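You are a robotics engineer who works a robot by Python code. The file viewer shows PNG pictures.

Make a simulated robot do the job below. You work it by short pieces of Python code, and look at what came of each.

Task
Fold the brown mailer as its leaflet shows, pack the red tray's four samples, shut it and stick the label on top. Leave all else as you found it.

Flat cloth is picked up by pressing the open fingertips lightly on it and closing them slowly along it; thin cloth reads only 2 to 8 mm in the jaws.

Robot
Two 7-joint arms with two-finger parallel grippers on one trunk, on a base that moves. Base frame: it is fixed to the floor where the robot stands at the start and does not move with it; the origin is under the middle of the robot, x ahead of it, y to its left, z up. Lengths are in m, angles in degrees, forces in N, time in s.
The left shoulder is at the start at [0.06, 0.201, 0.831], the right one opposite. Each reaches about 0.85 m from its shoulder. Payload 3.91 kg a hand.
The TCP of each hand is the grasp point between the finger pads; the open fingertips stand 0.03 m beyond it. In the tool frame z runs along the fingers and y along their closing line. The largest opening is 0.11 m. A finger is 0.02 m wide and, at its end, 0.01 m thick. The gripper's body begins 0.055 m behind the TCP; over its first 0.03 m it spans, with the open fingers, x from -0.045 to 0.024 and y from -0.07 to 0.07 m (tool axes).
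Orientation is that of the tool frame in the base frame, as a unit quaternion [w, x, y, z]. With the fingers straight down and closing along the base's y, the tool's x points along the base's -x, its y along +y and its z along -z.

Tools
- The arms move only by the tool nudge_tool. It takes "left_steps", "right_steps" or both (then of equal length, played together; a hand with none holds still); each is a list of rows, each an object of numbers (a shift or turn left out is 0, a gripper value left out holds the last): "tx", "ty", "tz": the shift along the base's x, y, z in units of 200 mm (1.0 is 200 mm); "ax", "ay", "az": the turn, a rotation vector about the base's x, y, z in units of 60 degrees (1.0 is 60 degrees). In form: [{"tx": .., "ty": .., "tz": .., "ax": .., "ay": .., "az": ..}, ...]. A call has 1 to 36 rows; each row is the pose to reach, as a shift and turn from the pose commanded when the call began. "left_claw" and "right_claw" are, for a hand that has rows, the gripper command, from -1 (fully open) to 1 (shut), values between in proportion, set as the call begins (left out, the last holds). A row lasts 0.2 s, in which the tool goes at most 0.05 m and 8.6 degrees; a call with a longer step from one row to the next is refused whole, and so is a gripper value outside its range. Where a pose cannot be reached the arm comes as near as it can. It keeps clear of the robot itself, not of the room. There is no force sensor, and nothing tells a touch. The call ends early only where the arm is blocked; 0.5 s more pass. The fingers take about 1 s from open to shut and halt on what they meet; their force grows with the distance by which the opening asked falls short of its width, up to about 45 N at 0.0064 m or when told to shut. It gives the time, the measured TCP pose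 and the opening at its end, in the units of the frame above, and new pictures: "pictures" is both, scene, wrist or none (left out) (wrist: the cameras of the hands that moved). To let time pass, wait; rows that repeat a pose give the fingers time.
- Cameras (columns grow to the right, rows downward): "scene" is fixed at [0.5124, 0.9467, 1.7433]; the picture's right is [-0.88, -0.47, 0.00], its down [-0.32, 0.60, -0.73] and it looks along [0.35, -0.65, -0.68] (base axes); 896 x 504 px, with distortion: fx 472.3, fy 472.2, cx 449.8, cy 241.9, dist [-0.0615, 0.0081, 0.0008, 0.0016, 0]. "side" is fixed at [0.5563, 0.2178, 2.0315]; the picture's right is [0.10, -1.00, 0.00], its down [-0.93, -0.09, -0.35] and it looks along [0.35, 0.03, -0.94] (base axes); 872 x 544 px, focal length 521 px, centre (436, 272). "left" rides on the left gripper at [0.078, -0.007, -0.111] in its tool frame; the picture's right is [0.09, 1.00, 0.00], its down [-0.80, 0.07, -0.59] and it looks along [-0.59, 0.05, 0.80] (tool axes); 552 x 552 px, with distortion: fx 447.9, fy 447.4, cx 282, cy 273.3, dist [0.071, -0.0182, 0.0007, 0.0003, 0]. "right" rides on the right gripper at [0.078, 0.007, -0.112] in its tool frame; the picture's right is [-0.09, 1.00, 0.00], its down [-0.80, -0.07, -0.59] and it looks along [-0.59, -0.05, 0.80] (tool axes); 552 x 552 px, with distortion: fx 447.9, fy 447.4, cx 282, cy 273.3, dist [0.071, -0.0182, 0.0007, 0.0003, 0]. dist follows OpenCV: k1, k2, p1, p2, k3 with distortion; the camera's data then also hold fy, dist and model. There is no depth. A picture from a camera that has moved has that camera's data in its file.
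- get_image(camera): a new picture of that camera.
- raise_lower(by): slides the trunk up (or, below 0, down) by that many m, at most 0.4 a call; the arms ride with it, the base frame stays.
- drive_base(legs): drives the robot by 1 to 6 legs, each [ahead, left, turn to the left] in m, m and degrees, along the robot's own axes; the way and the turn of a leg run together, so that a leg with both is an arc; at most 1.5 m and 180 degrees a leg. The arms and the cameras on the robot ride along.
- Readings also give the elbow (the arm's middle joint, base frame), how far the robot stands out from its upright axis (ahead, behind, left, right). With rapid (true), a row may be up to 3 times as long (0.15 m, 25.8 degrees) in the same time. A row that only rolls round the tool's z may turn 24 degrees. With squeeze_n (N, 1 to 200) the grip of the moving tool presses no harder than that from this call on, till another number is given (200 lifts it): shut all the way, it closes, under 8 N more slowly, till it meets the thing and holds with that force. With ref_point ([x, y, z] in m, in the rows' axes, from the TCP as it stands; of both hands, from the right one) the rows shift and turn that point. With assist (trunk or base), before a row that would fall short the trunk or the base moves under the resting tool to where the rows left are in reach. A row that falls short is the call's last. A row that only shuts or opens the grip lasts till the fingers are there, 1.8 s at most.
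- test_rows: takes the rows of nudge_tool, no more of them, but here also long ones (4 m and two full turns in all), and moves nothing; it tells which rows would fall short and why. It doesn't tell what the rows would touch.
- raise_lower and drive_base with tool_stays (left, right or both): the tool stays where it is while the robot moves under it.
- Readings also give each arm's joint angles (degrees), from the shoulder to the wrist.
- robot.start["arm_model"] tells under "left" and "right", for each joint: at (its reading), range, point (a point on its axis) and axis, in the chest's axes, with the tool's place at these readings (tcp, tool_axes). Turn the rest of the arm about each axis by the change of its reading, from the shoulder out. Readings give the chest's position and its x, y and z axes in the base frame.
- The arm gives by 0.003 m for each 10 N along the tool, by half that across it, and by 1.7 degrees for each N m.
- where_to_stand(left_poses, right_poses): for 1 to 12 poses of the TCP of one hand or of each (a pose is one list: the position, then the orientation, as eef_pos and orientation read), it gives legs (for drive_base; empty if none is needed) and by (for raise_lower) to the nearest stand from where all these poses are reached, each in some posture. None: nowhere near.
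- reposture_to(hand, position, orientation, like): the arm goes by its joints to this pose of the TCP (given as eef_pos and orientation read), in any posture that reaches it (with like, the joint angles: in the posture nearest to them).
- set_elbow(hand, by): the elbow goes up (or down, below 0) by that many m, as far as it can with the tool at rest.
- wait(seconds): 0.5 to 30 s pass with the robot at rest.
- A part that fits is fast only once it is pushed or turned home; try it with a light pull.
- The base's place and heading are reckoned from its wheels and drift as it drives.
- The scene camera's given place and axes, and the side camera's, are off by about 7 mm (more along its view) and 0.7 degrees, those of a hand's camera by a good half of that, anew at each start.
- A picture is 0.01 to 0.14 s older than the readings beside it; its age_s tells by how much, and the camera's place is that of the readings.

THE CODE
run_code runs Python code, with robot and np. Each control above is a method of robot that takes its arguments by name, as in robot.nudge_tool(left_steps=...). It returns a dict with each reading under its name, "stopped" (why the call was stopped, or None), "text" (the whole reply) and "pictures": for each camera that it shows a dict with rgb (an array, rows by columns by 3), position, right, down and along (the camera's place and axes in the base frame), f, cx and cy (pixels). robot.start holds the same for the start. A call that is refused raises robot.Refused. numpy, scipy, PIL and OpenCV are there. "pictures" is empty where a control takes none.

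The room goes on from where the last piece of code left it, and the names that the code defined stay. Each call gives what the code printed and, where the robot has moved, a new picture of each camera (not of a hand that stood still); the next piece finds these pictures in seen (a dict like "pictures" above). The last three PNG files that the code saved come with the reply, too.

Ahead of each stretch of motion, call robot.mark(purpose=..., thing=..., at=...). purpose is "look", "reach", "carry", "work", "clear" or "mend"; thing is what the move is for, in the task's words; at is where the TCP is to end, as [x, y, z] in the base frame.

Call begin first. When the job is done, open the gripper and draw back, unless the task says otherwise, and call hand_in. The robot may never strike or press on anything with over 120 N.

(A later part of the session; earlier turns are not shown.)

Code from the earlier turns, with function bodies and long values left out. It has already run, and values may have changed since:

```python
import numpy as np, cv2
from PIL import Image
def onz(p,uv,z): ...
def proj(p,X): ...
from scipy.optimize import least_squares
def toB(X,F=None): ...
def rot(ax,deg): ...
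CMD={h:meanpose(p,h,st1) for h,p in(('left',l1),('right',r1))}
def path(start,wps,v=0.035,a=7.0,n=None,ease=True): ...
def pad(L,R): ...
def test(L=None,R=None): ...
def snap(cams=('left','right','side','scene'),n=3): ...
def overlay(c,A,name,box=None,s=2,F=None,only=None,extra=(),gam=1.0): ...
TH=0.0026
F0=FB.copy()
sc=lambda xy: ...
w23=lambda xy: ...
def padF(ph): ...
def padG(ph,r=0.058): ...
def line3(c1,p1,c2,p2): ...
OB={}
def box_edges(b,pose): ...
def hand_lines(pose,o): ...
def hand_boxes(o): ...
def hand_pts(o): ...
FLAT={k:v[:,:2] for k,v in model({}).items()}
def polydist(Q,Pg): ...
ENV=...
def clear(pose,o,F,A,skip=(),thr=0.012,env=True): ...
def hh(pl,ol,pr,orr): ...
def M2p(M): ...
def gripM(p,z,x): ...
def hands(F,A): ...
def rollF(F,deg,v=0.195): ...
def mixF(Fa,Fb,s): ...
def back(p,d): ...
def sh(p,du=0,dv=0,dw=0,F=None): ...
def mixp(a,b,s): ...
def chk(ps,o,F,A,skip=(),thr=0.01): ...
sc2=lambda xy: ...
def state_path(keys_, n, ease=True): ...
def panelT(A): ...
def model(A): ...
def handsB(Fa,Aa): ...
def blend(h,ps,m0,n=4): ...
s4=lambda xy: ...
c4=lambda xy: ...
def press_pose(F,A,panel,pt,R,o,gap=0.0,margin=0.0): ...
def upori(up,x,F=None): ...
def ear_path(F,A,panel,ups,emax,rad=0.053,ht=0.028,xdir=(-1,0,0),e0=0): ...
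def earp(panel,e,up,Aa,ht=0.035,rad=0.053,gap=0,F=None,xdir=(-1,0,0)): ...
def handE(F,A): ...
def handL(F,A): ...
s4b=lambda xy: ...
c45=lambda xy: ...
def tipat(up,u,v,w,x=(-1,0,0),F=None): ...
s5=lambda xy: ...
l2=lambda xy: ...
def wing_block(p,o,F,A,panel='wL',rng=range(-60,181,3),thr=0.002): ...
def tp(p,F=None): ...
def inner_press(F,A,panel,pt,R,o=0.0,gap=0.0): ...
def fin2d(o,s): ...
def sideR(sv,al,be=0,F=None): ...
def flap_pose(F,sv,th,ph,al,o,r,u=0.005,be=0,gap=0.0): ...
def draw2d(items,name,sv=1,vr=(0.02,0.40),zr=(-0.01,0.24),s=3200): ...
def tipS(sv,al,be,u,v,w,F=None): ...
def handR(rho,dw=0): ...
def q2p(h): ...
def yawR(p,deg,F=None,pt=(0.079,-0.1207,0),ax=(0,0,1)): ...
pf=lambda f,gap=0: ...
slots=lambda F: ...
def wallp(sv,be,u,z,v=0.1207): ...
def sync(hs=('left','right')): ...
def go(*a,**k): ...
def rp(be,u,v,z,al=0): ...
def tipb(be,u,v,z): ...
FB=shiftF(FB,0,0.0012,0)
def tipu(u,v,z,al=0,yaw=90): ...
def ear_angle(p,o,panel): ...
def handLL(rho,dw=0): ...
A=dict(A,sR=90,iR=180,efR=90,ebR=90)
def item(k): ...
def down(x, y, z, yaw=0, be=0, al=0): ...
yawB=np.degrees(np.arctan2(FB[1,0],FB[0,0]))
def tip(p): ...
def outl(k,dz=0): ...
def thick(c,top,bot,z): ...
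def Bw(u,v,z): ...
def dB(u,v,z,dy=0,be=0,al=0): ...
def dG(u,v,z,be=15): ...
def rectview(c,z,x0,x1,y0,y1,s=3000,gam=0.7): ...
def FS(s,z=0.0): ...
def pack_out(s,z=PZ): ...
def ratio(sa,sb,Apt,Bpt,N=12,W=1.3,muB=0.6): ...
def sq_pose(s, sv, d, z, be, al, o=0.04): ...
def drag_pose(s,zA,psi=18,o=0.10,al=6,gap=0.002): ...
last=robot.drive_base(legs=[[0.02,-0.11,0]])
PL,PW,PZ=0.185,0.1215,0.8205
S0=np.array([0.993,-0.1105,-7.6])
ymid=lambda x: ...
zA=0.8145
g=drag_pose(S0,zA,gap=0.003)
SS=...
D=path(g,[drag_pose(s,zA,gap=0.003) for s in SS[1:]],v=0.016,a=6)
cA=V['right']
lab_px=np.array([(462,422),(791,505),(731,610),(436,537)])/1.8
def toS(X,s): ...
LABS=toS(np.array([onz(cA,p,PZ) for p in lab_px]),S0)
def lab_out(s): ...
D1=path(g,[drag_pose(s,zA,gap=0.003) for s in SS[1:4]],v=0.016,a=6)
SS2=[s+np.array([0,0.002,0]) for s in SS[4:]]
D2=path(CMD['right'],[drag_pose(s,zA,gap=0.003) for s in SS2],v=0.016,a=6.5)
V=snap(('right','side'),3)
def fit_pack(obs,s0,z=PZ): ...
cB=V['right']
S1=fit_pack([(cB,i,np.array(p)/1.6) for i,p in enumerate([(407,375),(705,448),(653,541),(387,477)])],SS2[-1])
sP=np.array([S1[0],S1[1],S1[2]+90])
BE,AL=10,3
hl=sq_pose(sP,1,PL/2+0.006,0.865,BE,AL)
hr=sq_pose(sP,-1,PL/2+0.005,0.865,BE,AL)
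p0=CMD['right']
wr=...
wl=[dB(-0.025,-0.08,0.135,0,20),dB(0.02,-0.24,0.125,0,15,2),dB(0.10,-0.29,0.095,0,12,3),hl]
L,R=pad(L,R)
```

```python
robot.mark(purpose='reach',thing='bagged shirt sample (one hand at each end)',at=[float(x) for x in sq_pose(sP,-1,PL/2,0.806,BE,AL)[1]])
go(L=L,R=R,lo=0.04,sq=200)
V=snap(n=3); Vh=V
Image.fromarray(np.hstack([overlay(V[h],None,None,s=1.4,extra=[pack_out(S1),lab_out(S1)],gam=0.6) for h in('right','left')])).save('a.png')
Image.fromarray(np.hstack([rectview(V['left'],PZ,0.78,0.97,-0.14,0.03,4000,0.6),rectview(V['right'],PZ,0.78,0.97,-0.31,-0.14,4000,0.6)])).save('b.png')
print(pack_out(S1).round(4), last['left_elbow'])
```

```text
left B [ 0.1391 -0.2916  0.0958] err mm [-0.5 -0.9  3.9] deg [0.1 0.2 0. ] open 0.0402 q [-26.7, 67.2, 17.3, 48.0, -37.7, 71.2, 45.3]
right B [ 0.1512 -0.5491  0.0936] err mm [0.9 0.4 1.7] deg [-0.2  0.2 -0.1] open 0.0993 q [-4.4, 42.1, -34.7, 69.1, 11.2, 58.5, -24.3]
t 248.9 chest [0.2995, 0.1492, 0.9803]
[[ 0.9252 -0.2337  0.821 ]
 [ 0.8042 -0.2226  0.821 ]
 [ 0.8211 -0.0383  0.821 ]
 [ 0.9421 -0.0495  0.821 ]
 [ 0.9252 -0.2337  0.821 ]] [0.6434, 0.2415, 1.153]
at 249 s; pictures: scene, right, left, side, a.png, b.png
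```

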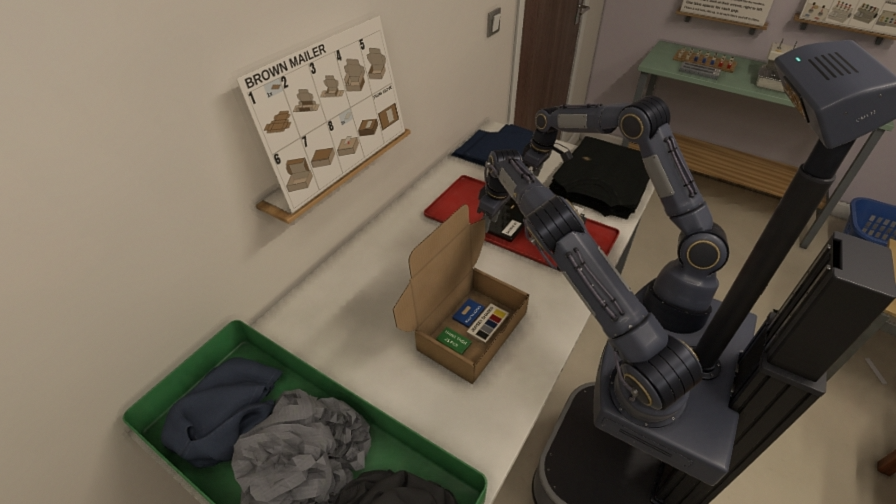

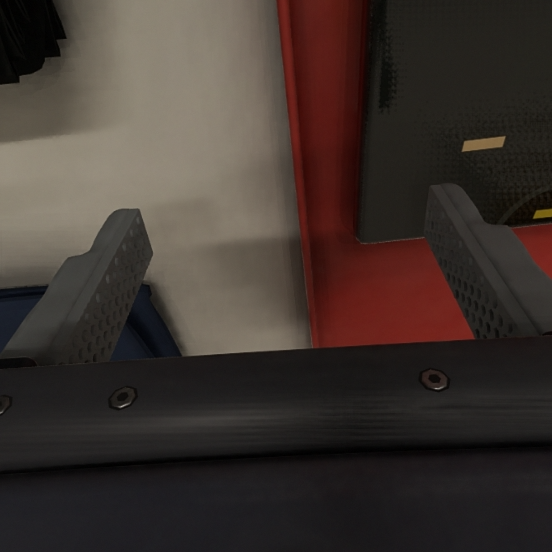

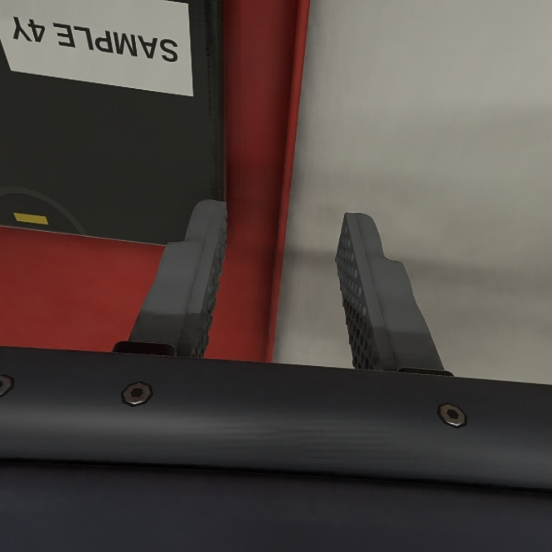

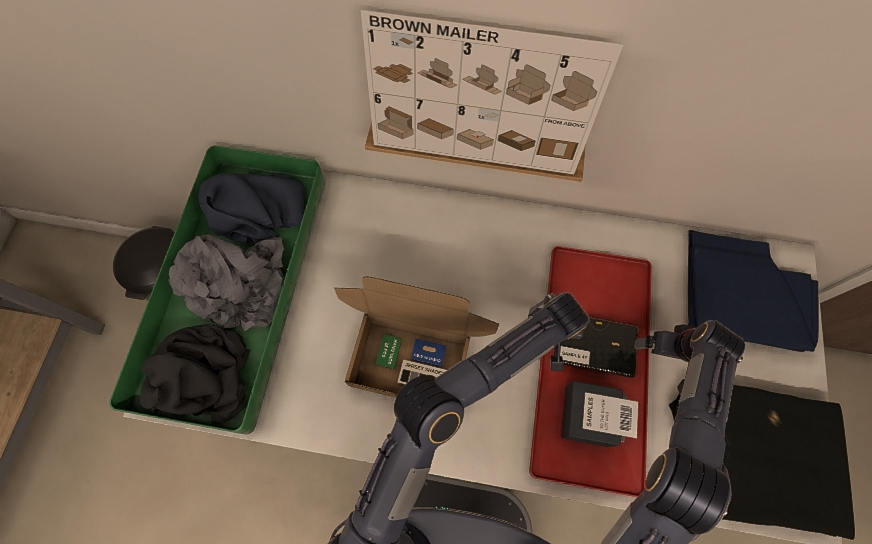

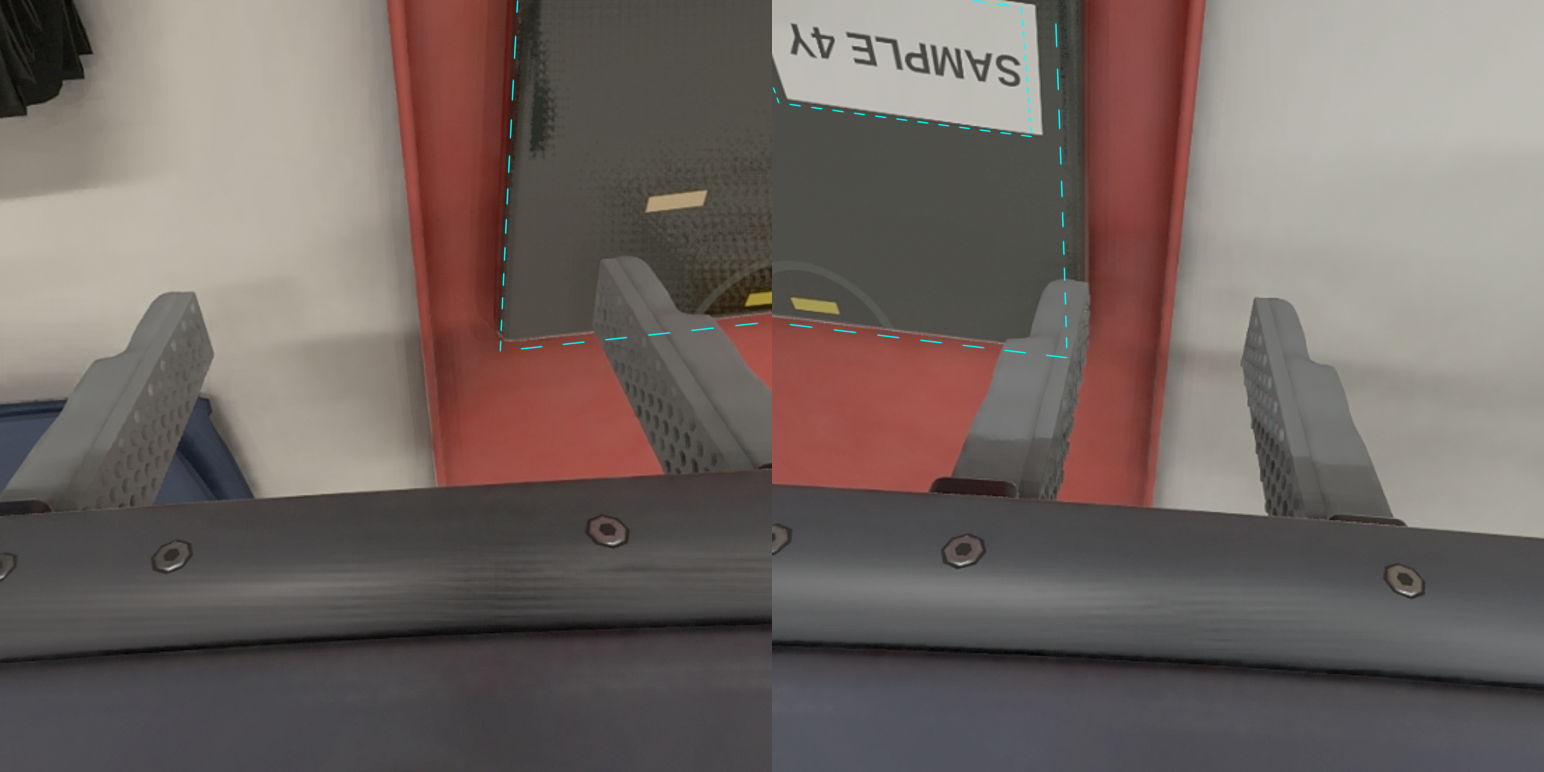

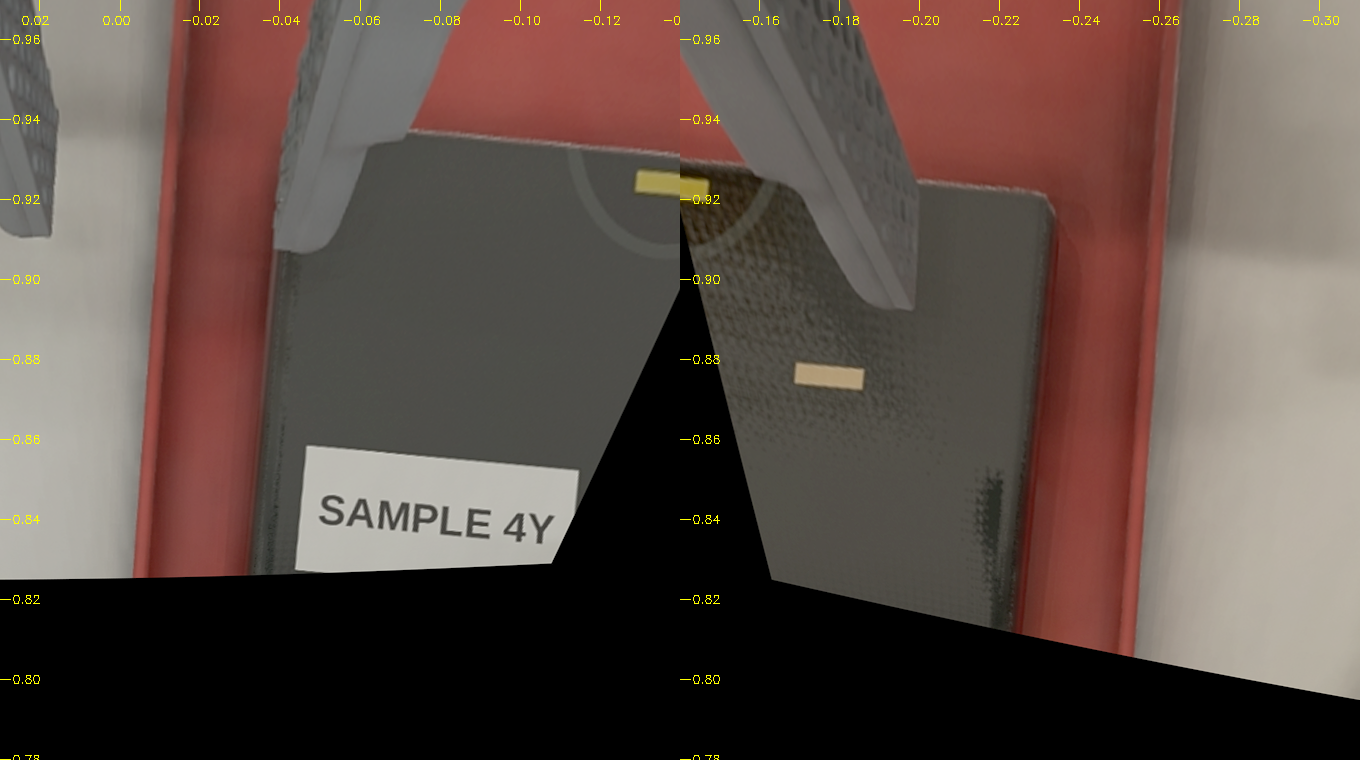

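```python
sP=np.array([0.8723,-0.133,-5.5]); HLn=0.0943
ZL,ZR=0.804,0.806
def pair(s,d,dz,be=BE,al=AL): return sq_pose(s,1,d,ZL+dz,be,al),sq_pose(s,-1,d,ZR+dz,be,al)
a=pair(sP,HLn+0.007,0.034)
L=path(CMD['left'],[a[0]],n=6,ease=False); R=path(CMD['right'],[a[1]],n=6,ease=False)
for d,dz in [(0.007,0.024),(0.0065,0.012),(0.006,0.003),(0.004,0.0),(0.0,0.0),(-0.003,0.0),(-0.004,0)]:
    a=pair(sP,HLn+d,dz); L.append(a[0]); R.append(a[1])
test(L,R)
go(L=L,R=R,ro=0.04)
V=snap(('left','right'),2)
Image.fromarray(np.hstack([overlay(V[h],None,None,s=1.4,gam=0.6) for h in('right','left')])).save('a.png')
```

```text
13 rows: every row is in reach
left B [ 0.1385 -0.2917  0.0347] err mm [-0.7  4.3  3.8] deg [ 0.5  0.  -0. ] open 0.0393 q [-25.5, 70.9, 15.3, 51.8, -38.7, 63.8, 47.1]
right B [ 0.1468 -0.5432  0.0332] err mm [-1.5 -3.8  0.3] deg [-0.3  0.1 -0. ] open 0.0393 q [-2.2, 46.1, -32.6, 73.6, 12.6, 49.7, -25.4]
t 251.8 chest [0.2995, 0.1491, 0.9803]
at 252 s; pictures: scene, right, left, side, a.png
```

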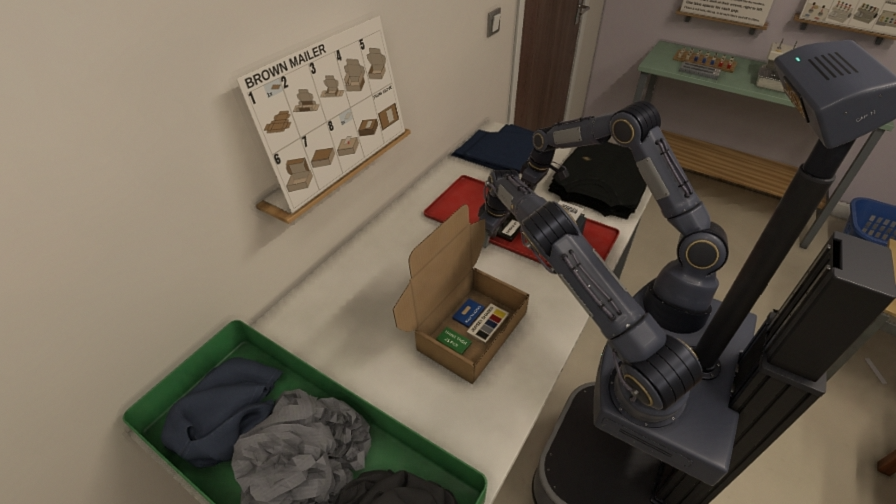

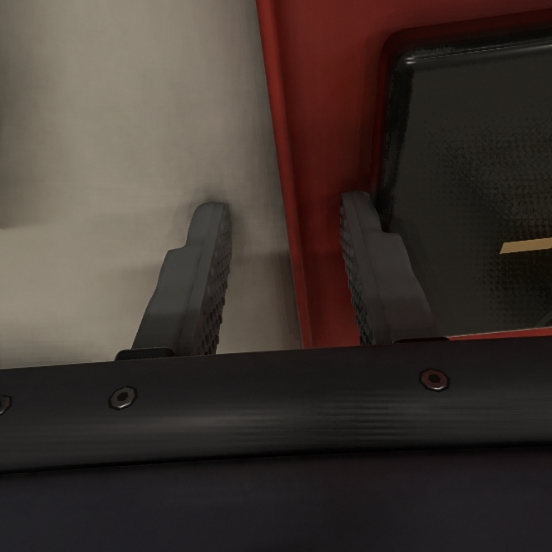

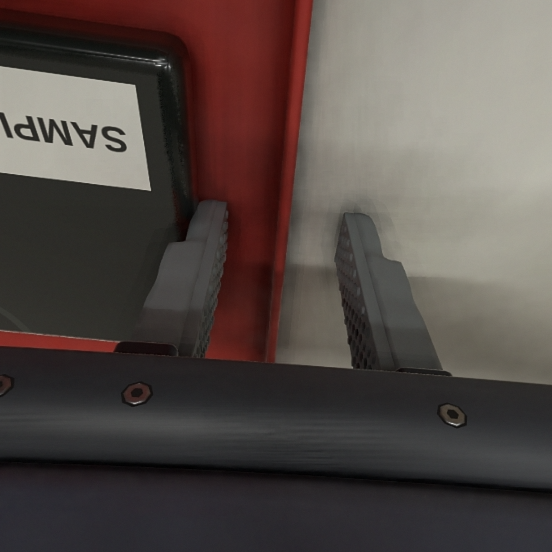

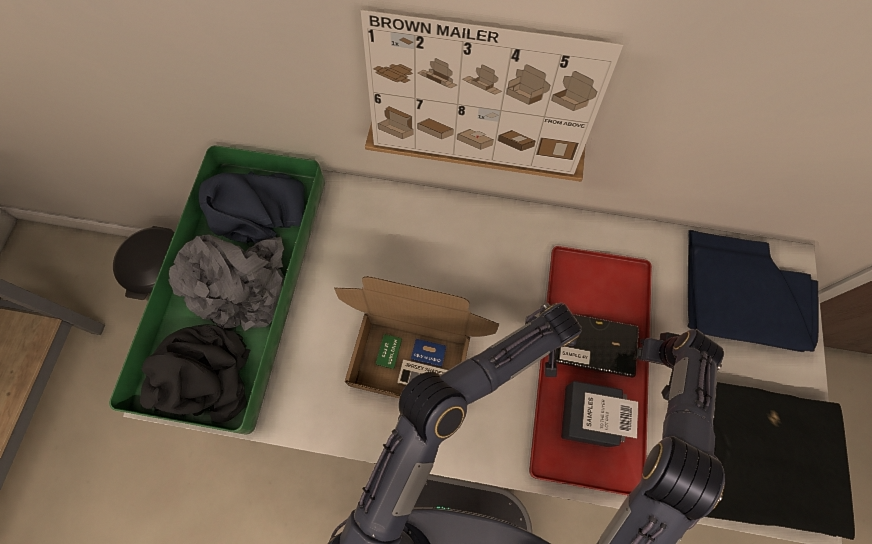

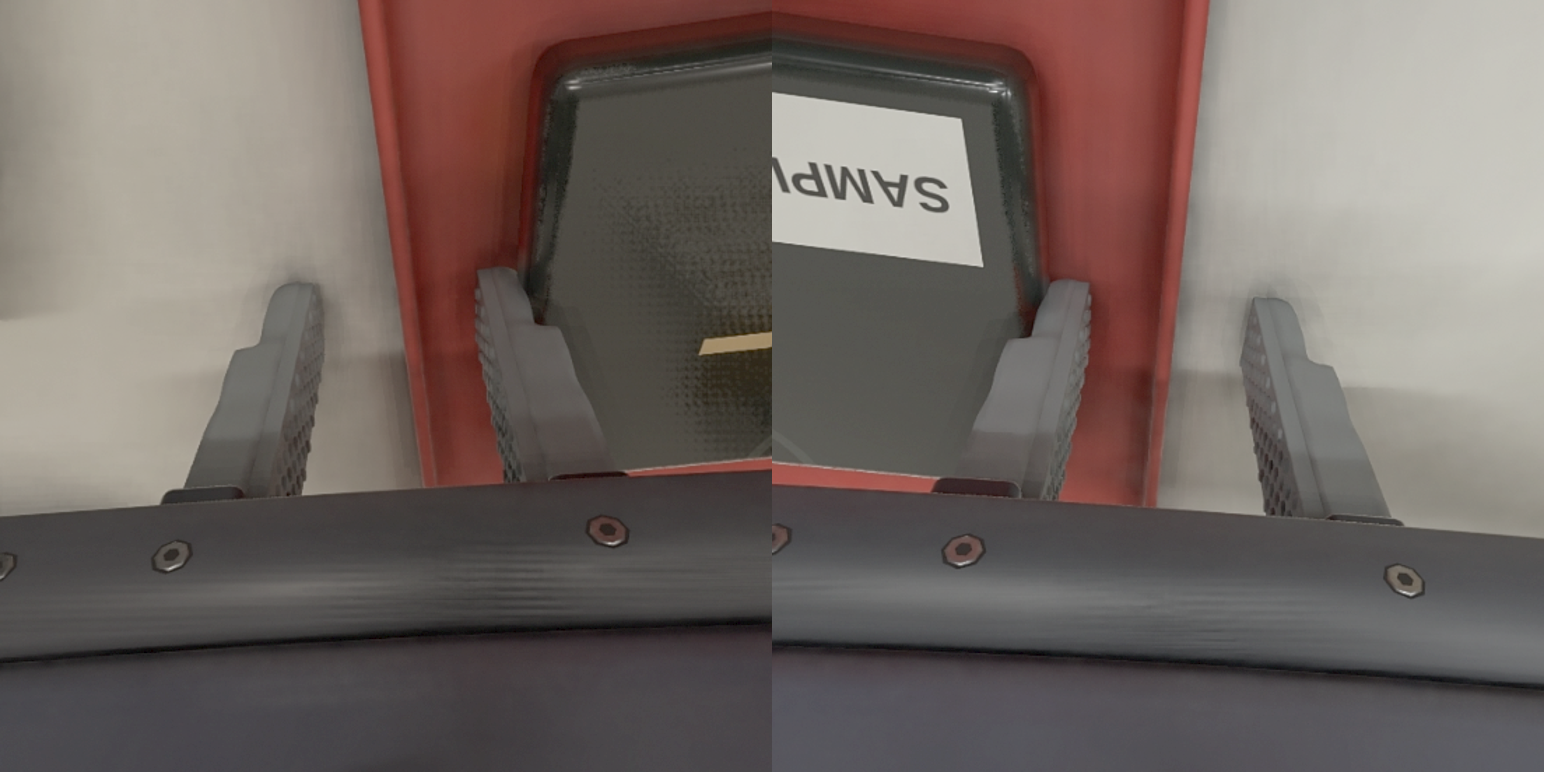

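```python
DS=HLn-0.005
L=[];R=[]
for dz in (0.001,0.006,0.015,0.024,0.028):
    a=pair(sP,DS,dz); L.append(a[0]); R.append(a[1])
sB=np.array([*Bw(0.006,0,0)[:2],yawB])
robot.mark(purpose='carry',thing='bagged shirt sample',at=[float(x) for x in pair(sB,DS,0.008)[1][1]])
go(L=L,R=R)
V=snap(('left','right'),2)
Image.fromarray(np.hstack([overlay(V[h],None,None,s=1.4,gam=0.6) for h in('right','left')])).save('a.png')
```

```text
left B [ 0.1402 -0.2917  0.0614] err mm [1.  5.3 2.5] deg [0.6 0.  0.1] open 0.0393 q [-26.4, 69.2, 15.5, 50.2, -38.0, 67.1, 46.2]
right B [ 0.1478 -0.5412  0.0624] err mm [-0.4 -2.7  1.5] deg [-0.7 -0.  -0.1] open 0.0392 q [-4.0, 43.7, -33.6, 72.6, 11.2, 53.2, -23.9]
t 253.3 chest [0.2996, 0.1491, 0.9803]
at 253 s; pictures: scene, right, left, side, a.png
```

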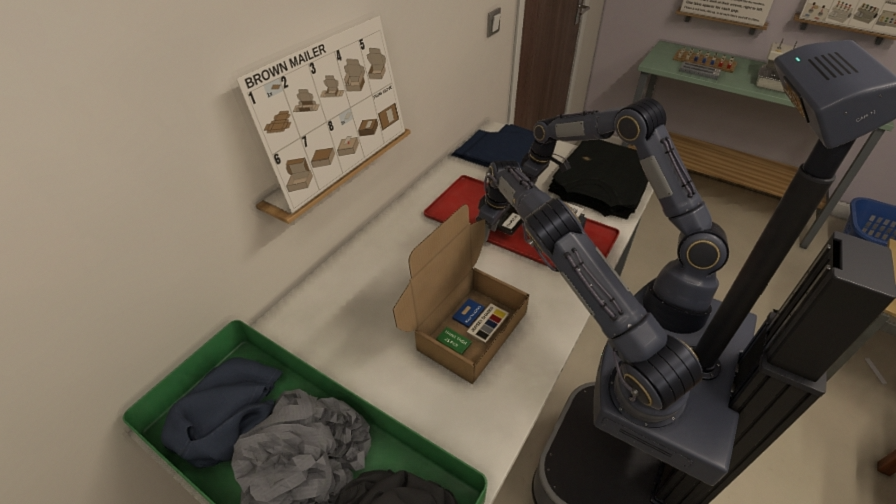

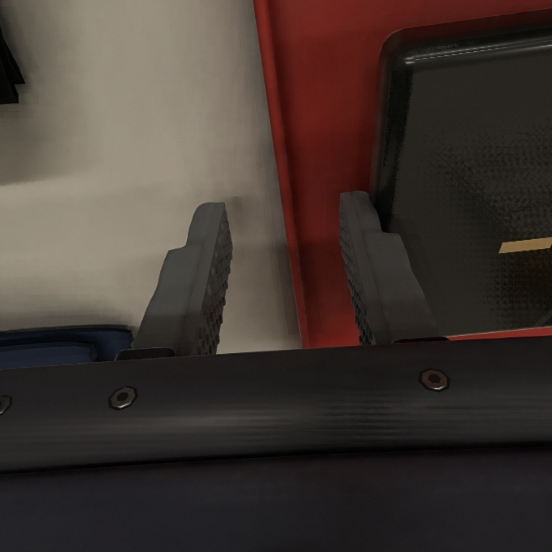

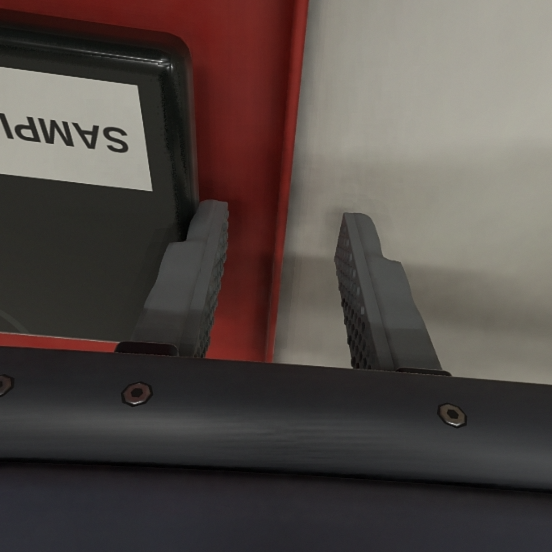

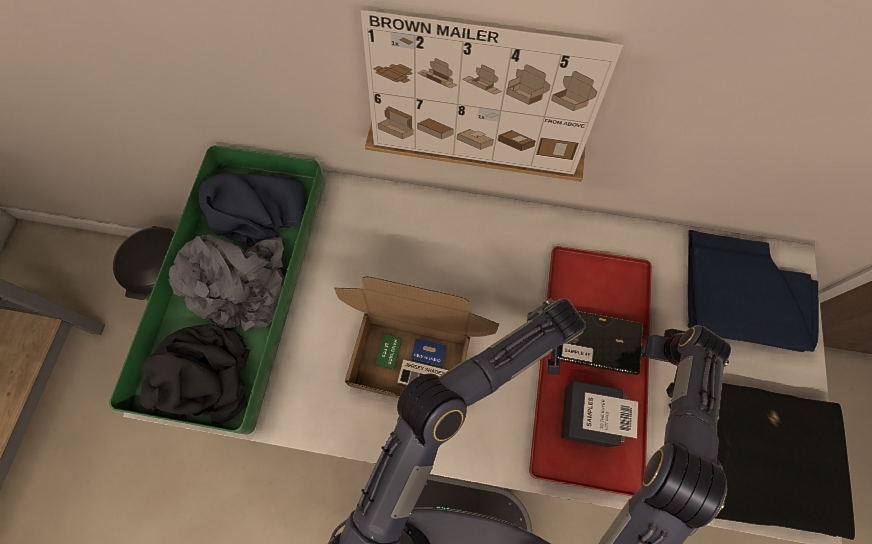

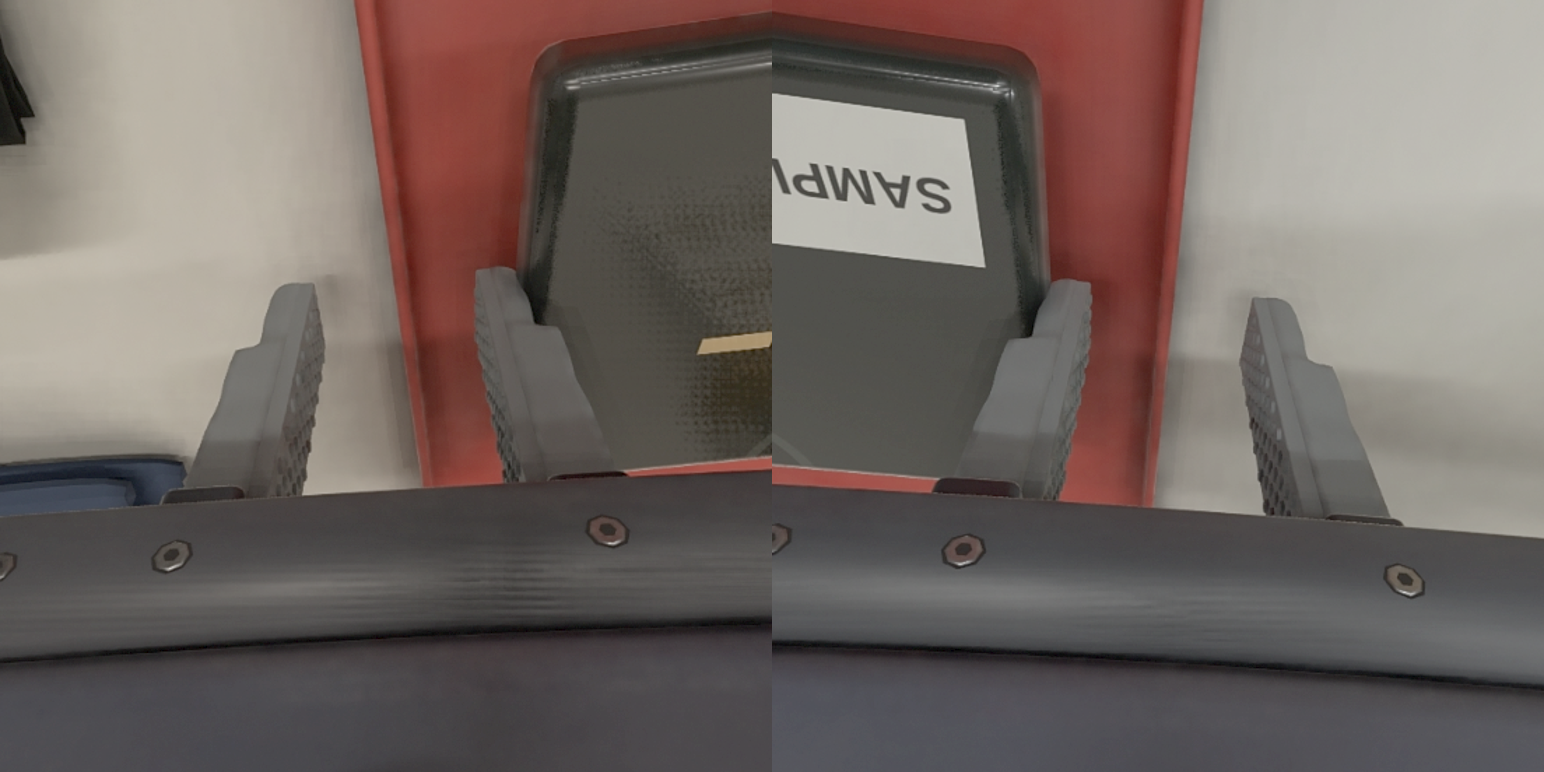

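```python
def pk(u,v,dz,yaw): q=Bw(u,v,0); return (rot((0,0,1),yaw),np.array([q[0],q[1],dz]))
st=(rot((0,0,1),sP[2]),np.array([sP[0],sP[1],0.028]))
print(toB(np.array([sP[0],sP[1],0.8])))
PP=path(st,[pk(0.143,-0.412,0.075,-5.7),pk(0.10,-0.375,0.098,-6.2),pk(0.025,-0.30,0.10,-7),pk(0.0,-0.22,0.10,yawB),pk(0.0,-0.05,0.10,yawB),pk(0.004,-0.001,0.093,yawB)],v=0.021)
def prs(PP,d):
    L=[];R=[]
    for Rz,t in PP:
        a=pair(np.array([t[0],t[1],np.degrees(np.arctan2(Rz[1,0],Rz[0,0]))]),d,t[2]); L.append(a[0]); R.append(a[1])
    return L,R
L,R=prs(PP,DS)
test(L,R); chk(L,0.04,FB,A,thr=0.018); print('--'); chk(R,0.04,FB,A,thr=0.018)
T_=panelT(A); mins={}
for i,(Rz,t) in enumerate(PP):
    Q=np.array([(a,b,c) for a in np.linspace(-.061,.061,13) for b in np.linspace(-.094,.094,19) for c in (0.8035,0.8205)])@Rz.T+t
    for k,M in T_.items():
        G=np.linalg.inv(FB@M); Y=Q@G[:3,:3].T+G[:3,3]; d=np.hypot(polydist(Y[:,:2],FLAT[k]),np.maximum(np.abs(Y[:,2]+TH/2)-TH/2,0)).min(); mins[k]=min(mins.get(k,9),round(d,3))
    Y=toB(Q,F0); b=np.array(ENV['disp']); q=np.maximum(b[:,0]-Y,Y-b[:,1]); mins['disp']=min(mins.get('disp',9),round(np.linalg.norm(np.maximum(q,0),axis=1).min(),3))
print(mins)
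```

```text
[ 0.1489 -0.4175 -0.001 ]
27 rows: every row is in reach
  row 6 {'body/wR': 6}
  row 7 {'body/wR': 13}
--
{'base': np.float64(0.095), 'f': np.float64(0.032), 'b': np.float64(0.026), 'l': np.float64(0.016), 't': np.float64(0.111), 'efL': np.float64(0.038), 'ebL': np.float64(0.038), 'sL': np.float64(0.037), 'iL': np.float64(0.031), 'wL': np.float64(0.026), 'efR': np.float64(0.03), 'ebR': np.float64(0.03), 'sR': np.float64(0.026), 'iR': np.float64(0.026), 'wR': np.float64(0.014), 'disp': np.float64(0.022)}
at 253 s; pictures: scene, side
```

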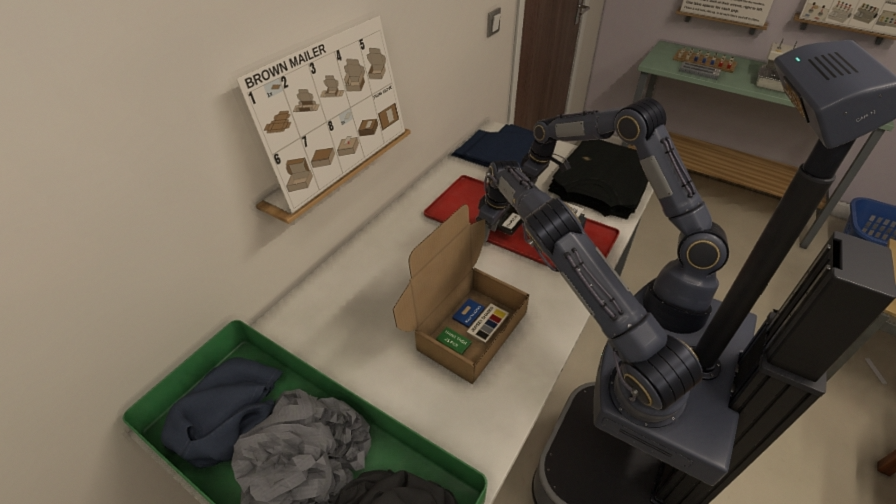

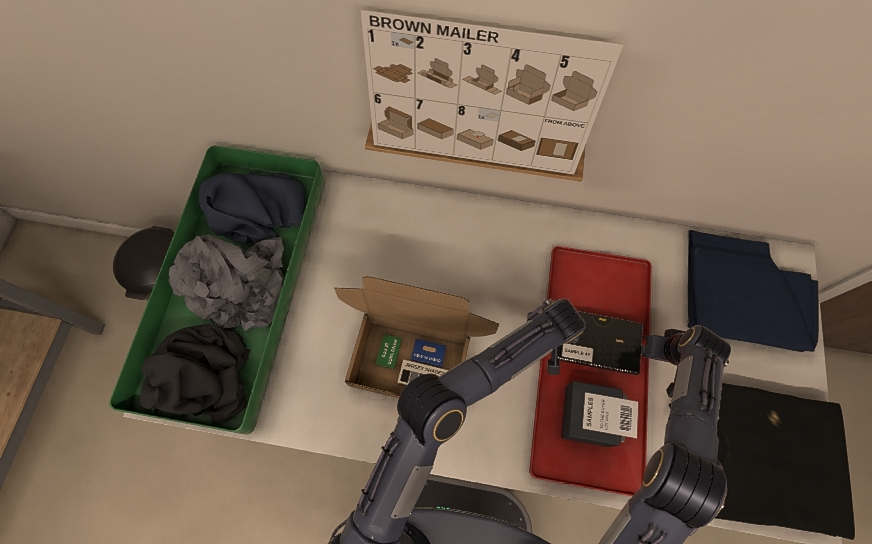

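```python
PP=path(st,[pk(0.143,-0.417,0.075,-5.7),pk(0.10,-0.408,0.10,-6.2),pk(0.025,-0.36,0.102,-7),pk(-0.005,-0.25,0.10,yawB),pk(-0.004,-0.06,0.10,yawB),pk(0.004,-0.001,0.093,yawB)],v=0.021)
L,R=prs(PP,DS)
test(L,R); chk(L,0.04,FB,A,thr=0.02); print('--'); chk(R,0.04,FB,A,thr=0.018)
go(L=L,R=R)
V=snap(n=2)
Image.fromarray(np.hstack([overlay(V[h],A,None,s=1.4,gam=0.6) for h in('right','left')])).save('a.png')
overlay(V['side'],A,'b.png',(270,260,560,440),5)
```

```text
29 rows: every row is in reach
  row 27 {'tipp/sL': 19}
--
left B [-0.0025  0.1275  0.1249] err mm [-1.3  7.7  1. ] deg [0.5 0.1 0.2] open 0.0392 q [19.3, 18.9, 12.9, 98.1, -24.7, 53.5, 0.7]
right B [-0.0028 -0.1223  0.1277] err mm [-1.6 -0.5  1.8] deg [-1.1  0.3 -0.2] open 0.039 q [-59.6, 46.4, -32.4, 87.0, 2.4, 54.0, 36.2]
t 259.4 chest [0.2982, 0.151, 0.9805]
at 259 s; pictures: scene, right, left, side, a.png, b.png
```

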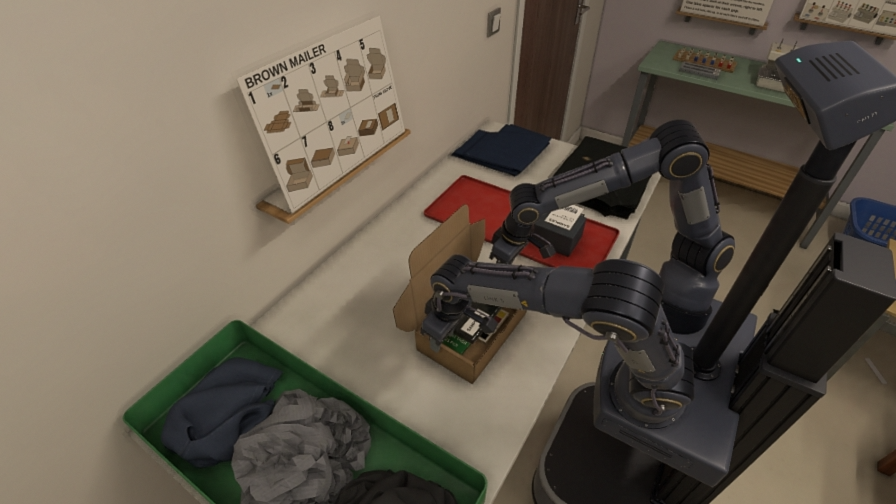

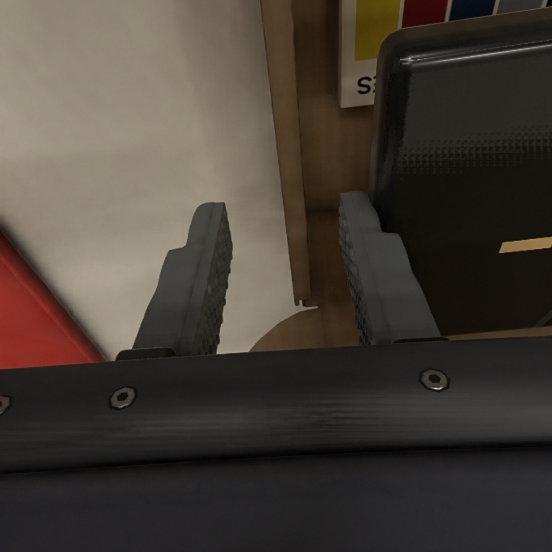

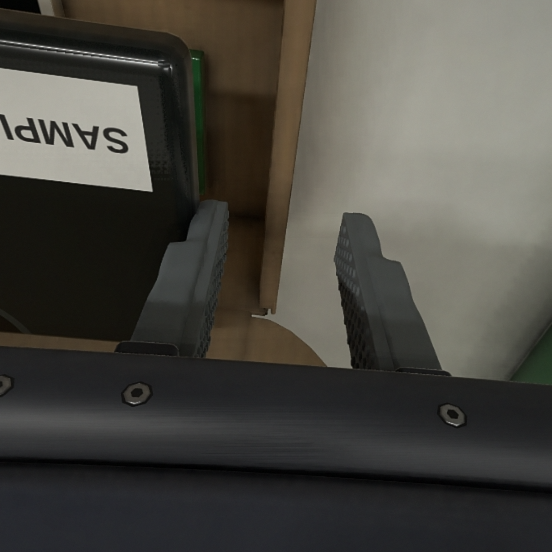

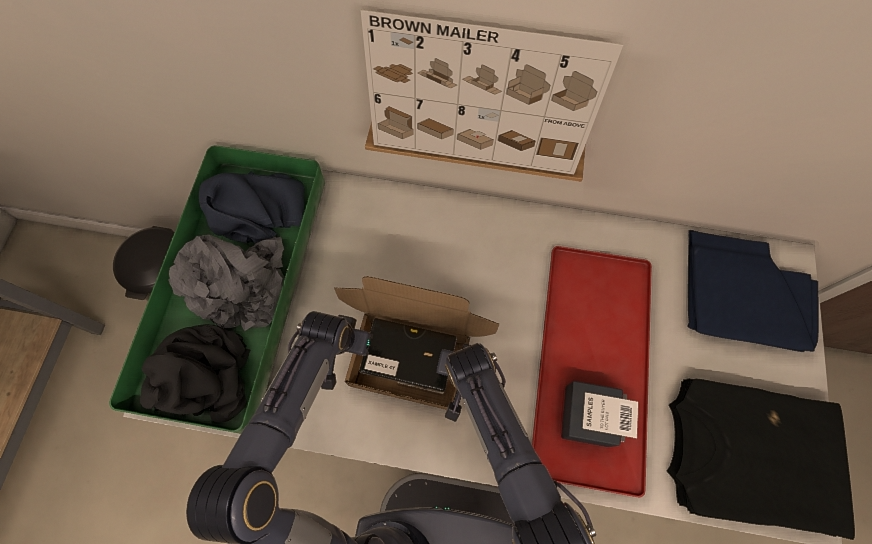

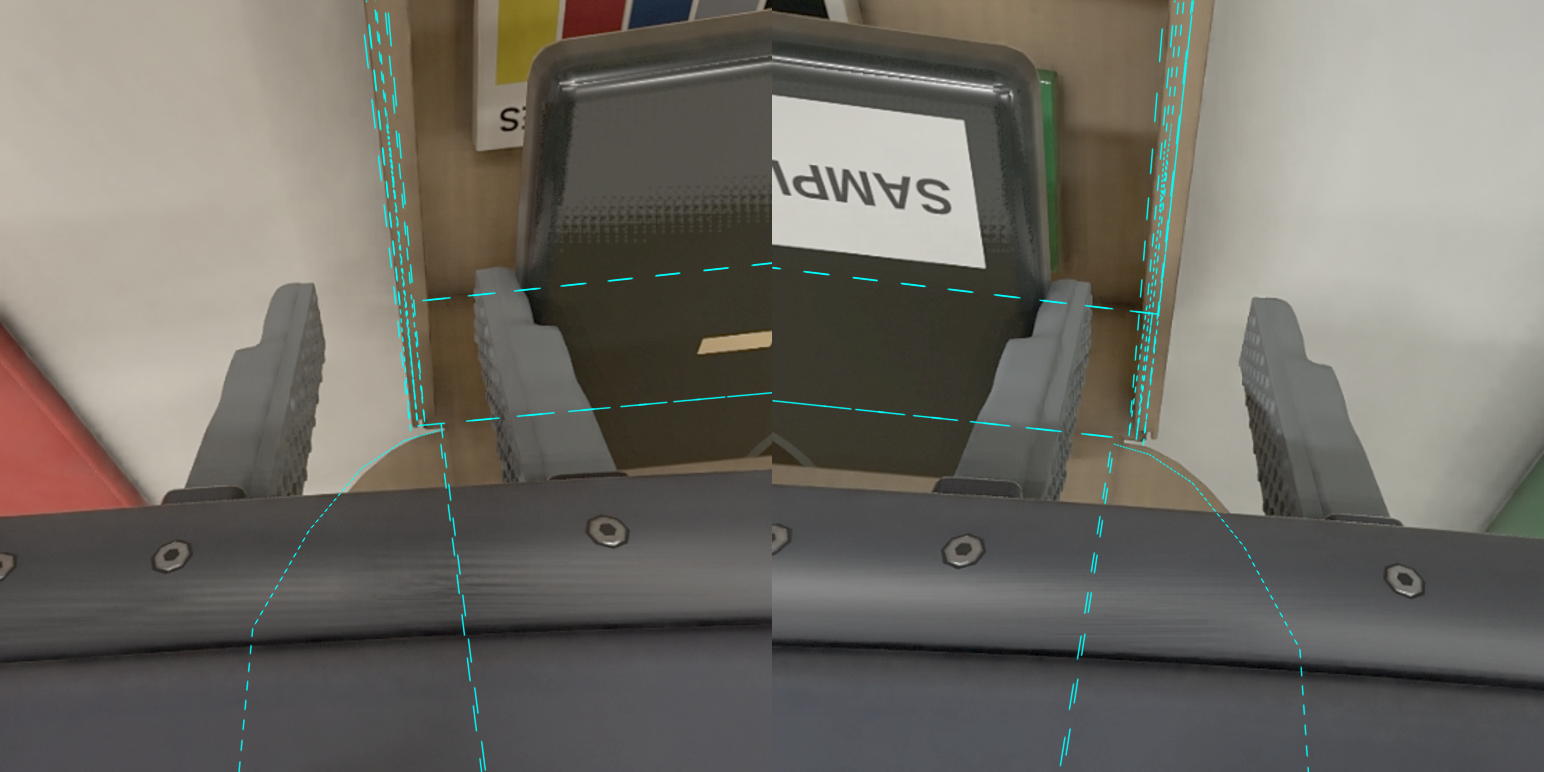

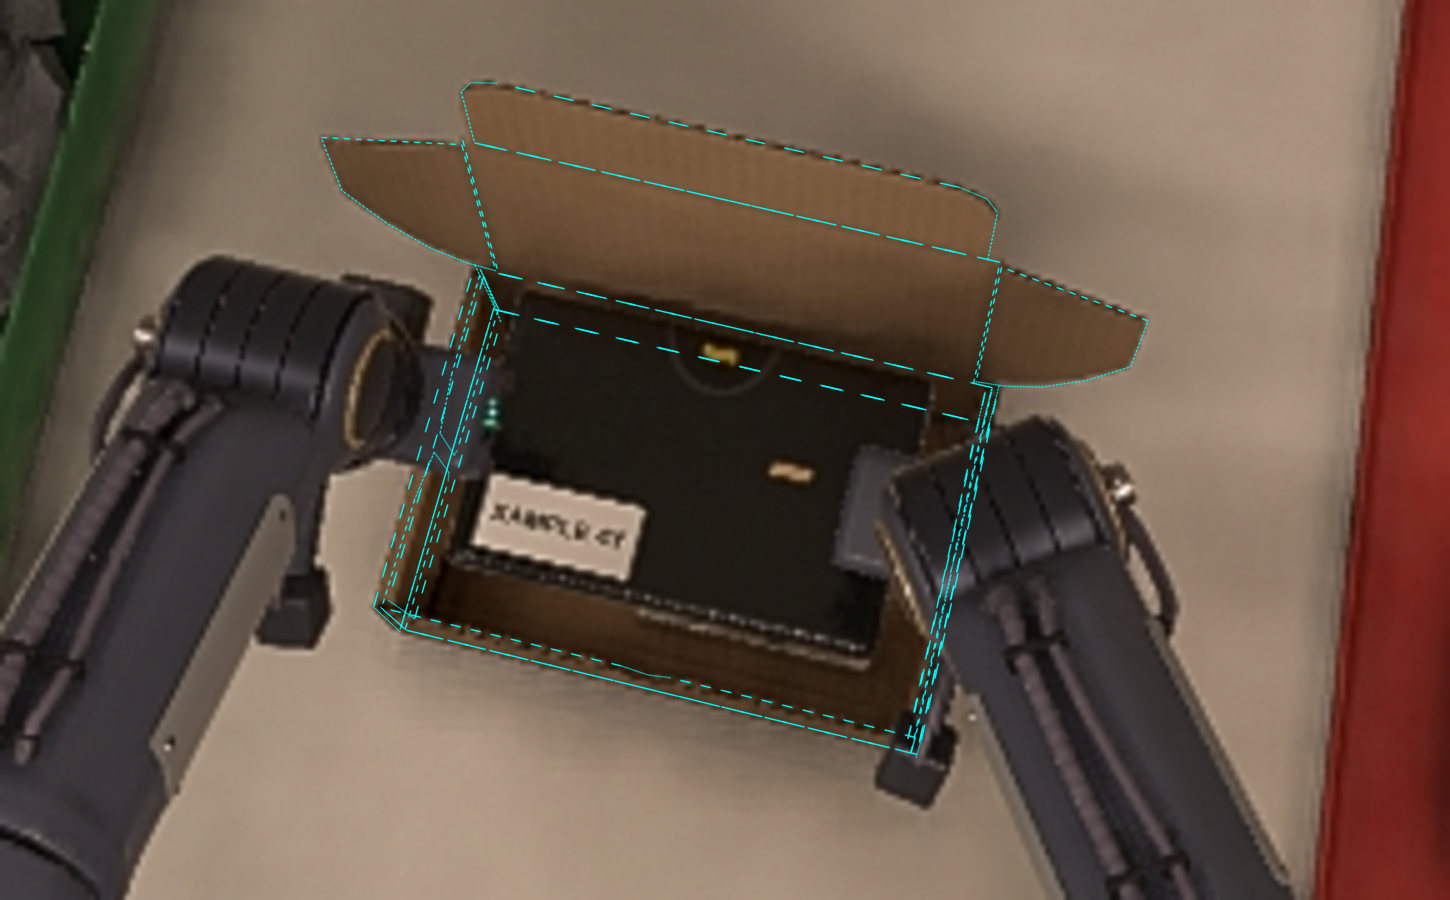

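```python
st=PP[-1]
PP2=path(st,[pk(0.007,-0.001,0.06,yawB),pk(0.008,-0.001,0.0085,yawB)],v=0.018)
L,R=prs(PP2,DS)
chk(L[-2:],0.04,FB,A,thr=0.01); chk(R[-2:],0.04,FB,A,thr=0.01)
go(L=L,R=R)
V=snap(('left','right'),2)
Image.fromarray(np.hstack([overlay(V[h],A,None,s=1.4,gam=0.5) for h in('right','left')])).save('a.png')
```

```text
row 1 {'tipp/table': 9, 'tipm/base': 9}
left B [0.0012 0.1257 0.0445] err mm [-1.6  5.9  5.1] deg [ 0.6 -0.2  0.2] open 0.0393 q [21.9, 27.5, 11.6, 102.3, -30.7, 40.8, 4.7]
right B [ 0.0026 -0.1241  0.0431] err mm [-0.2 -2.3  1.7] deg [-0.8  0.1 -0.2] open 0.039 q [-55.3, 54.0, -29.6, 91.5, 4.2, 41.0, 35.2]
t 261.2 chest [0.2981, 0.1509, 0.9807]
at 261 s; pictures: scene, right, left, side, a.png
```

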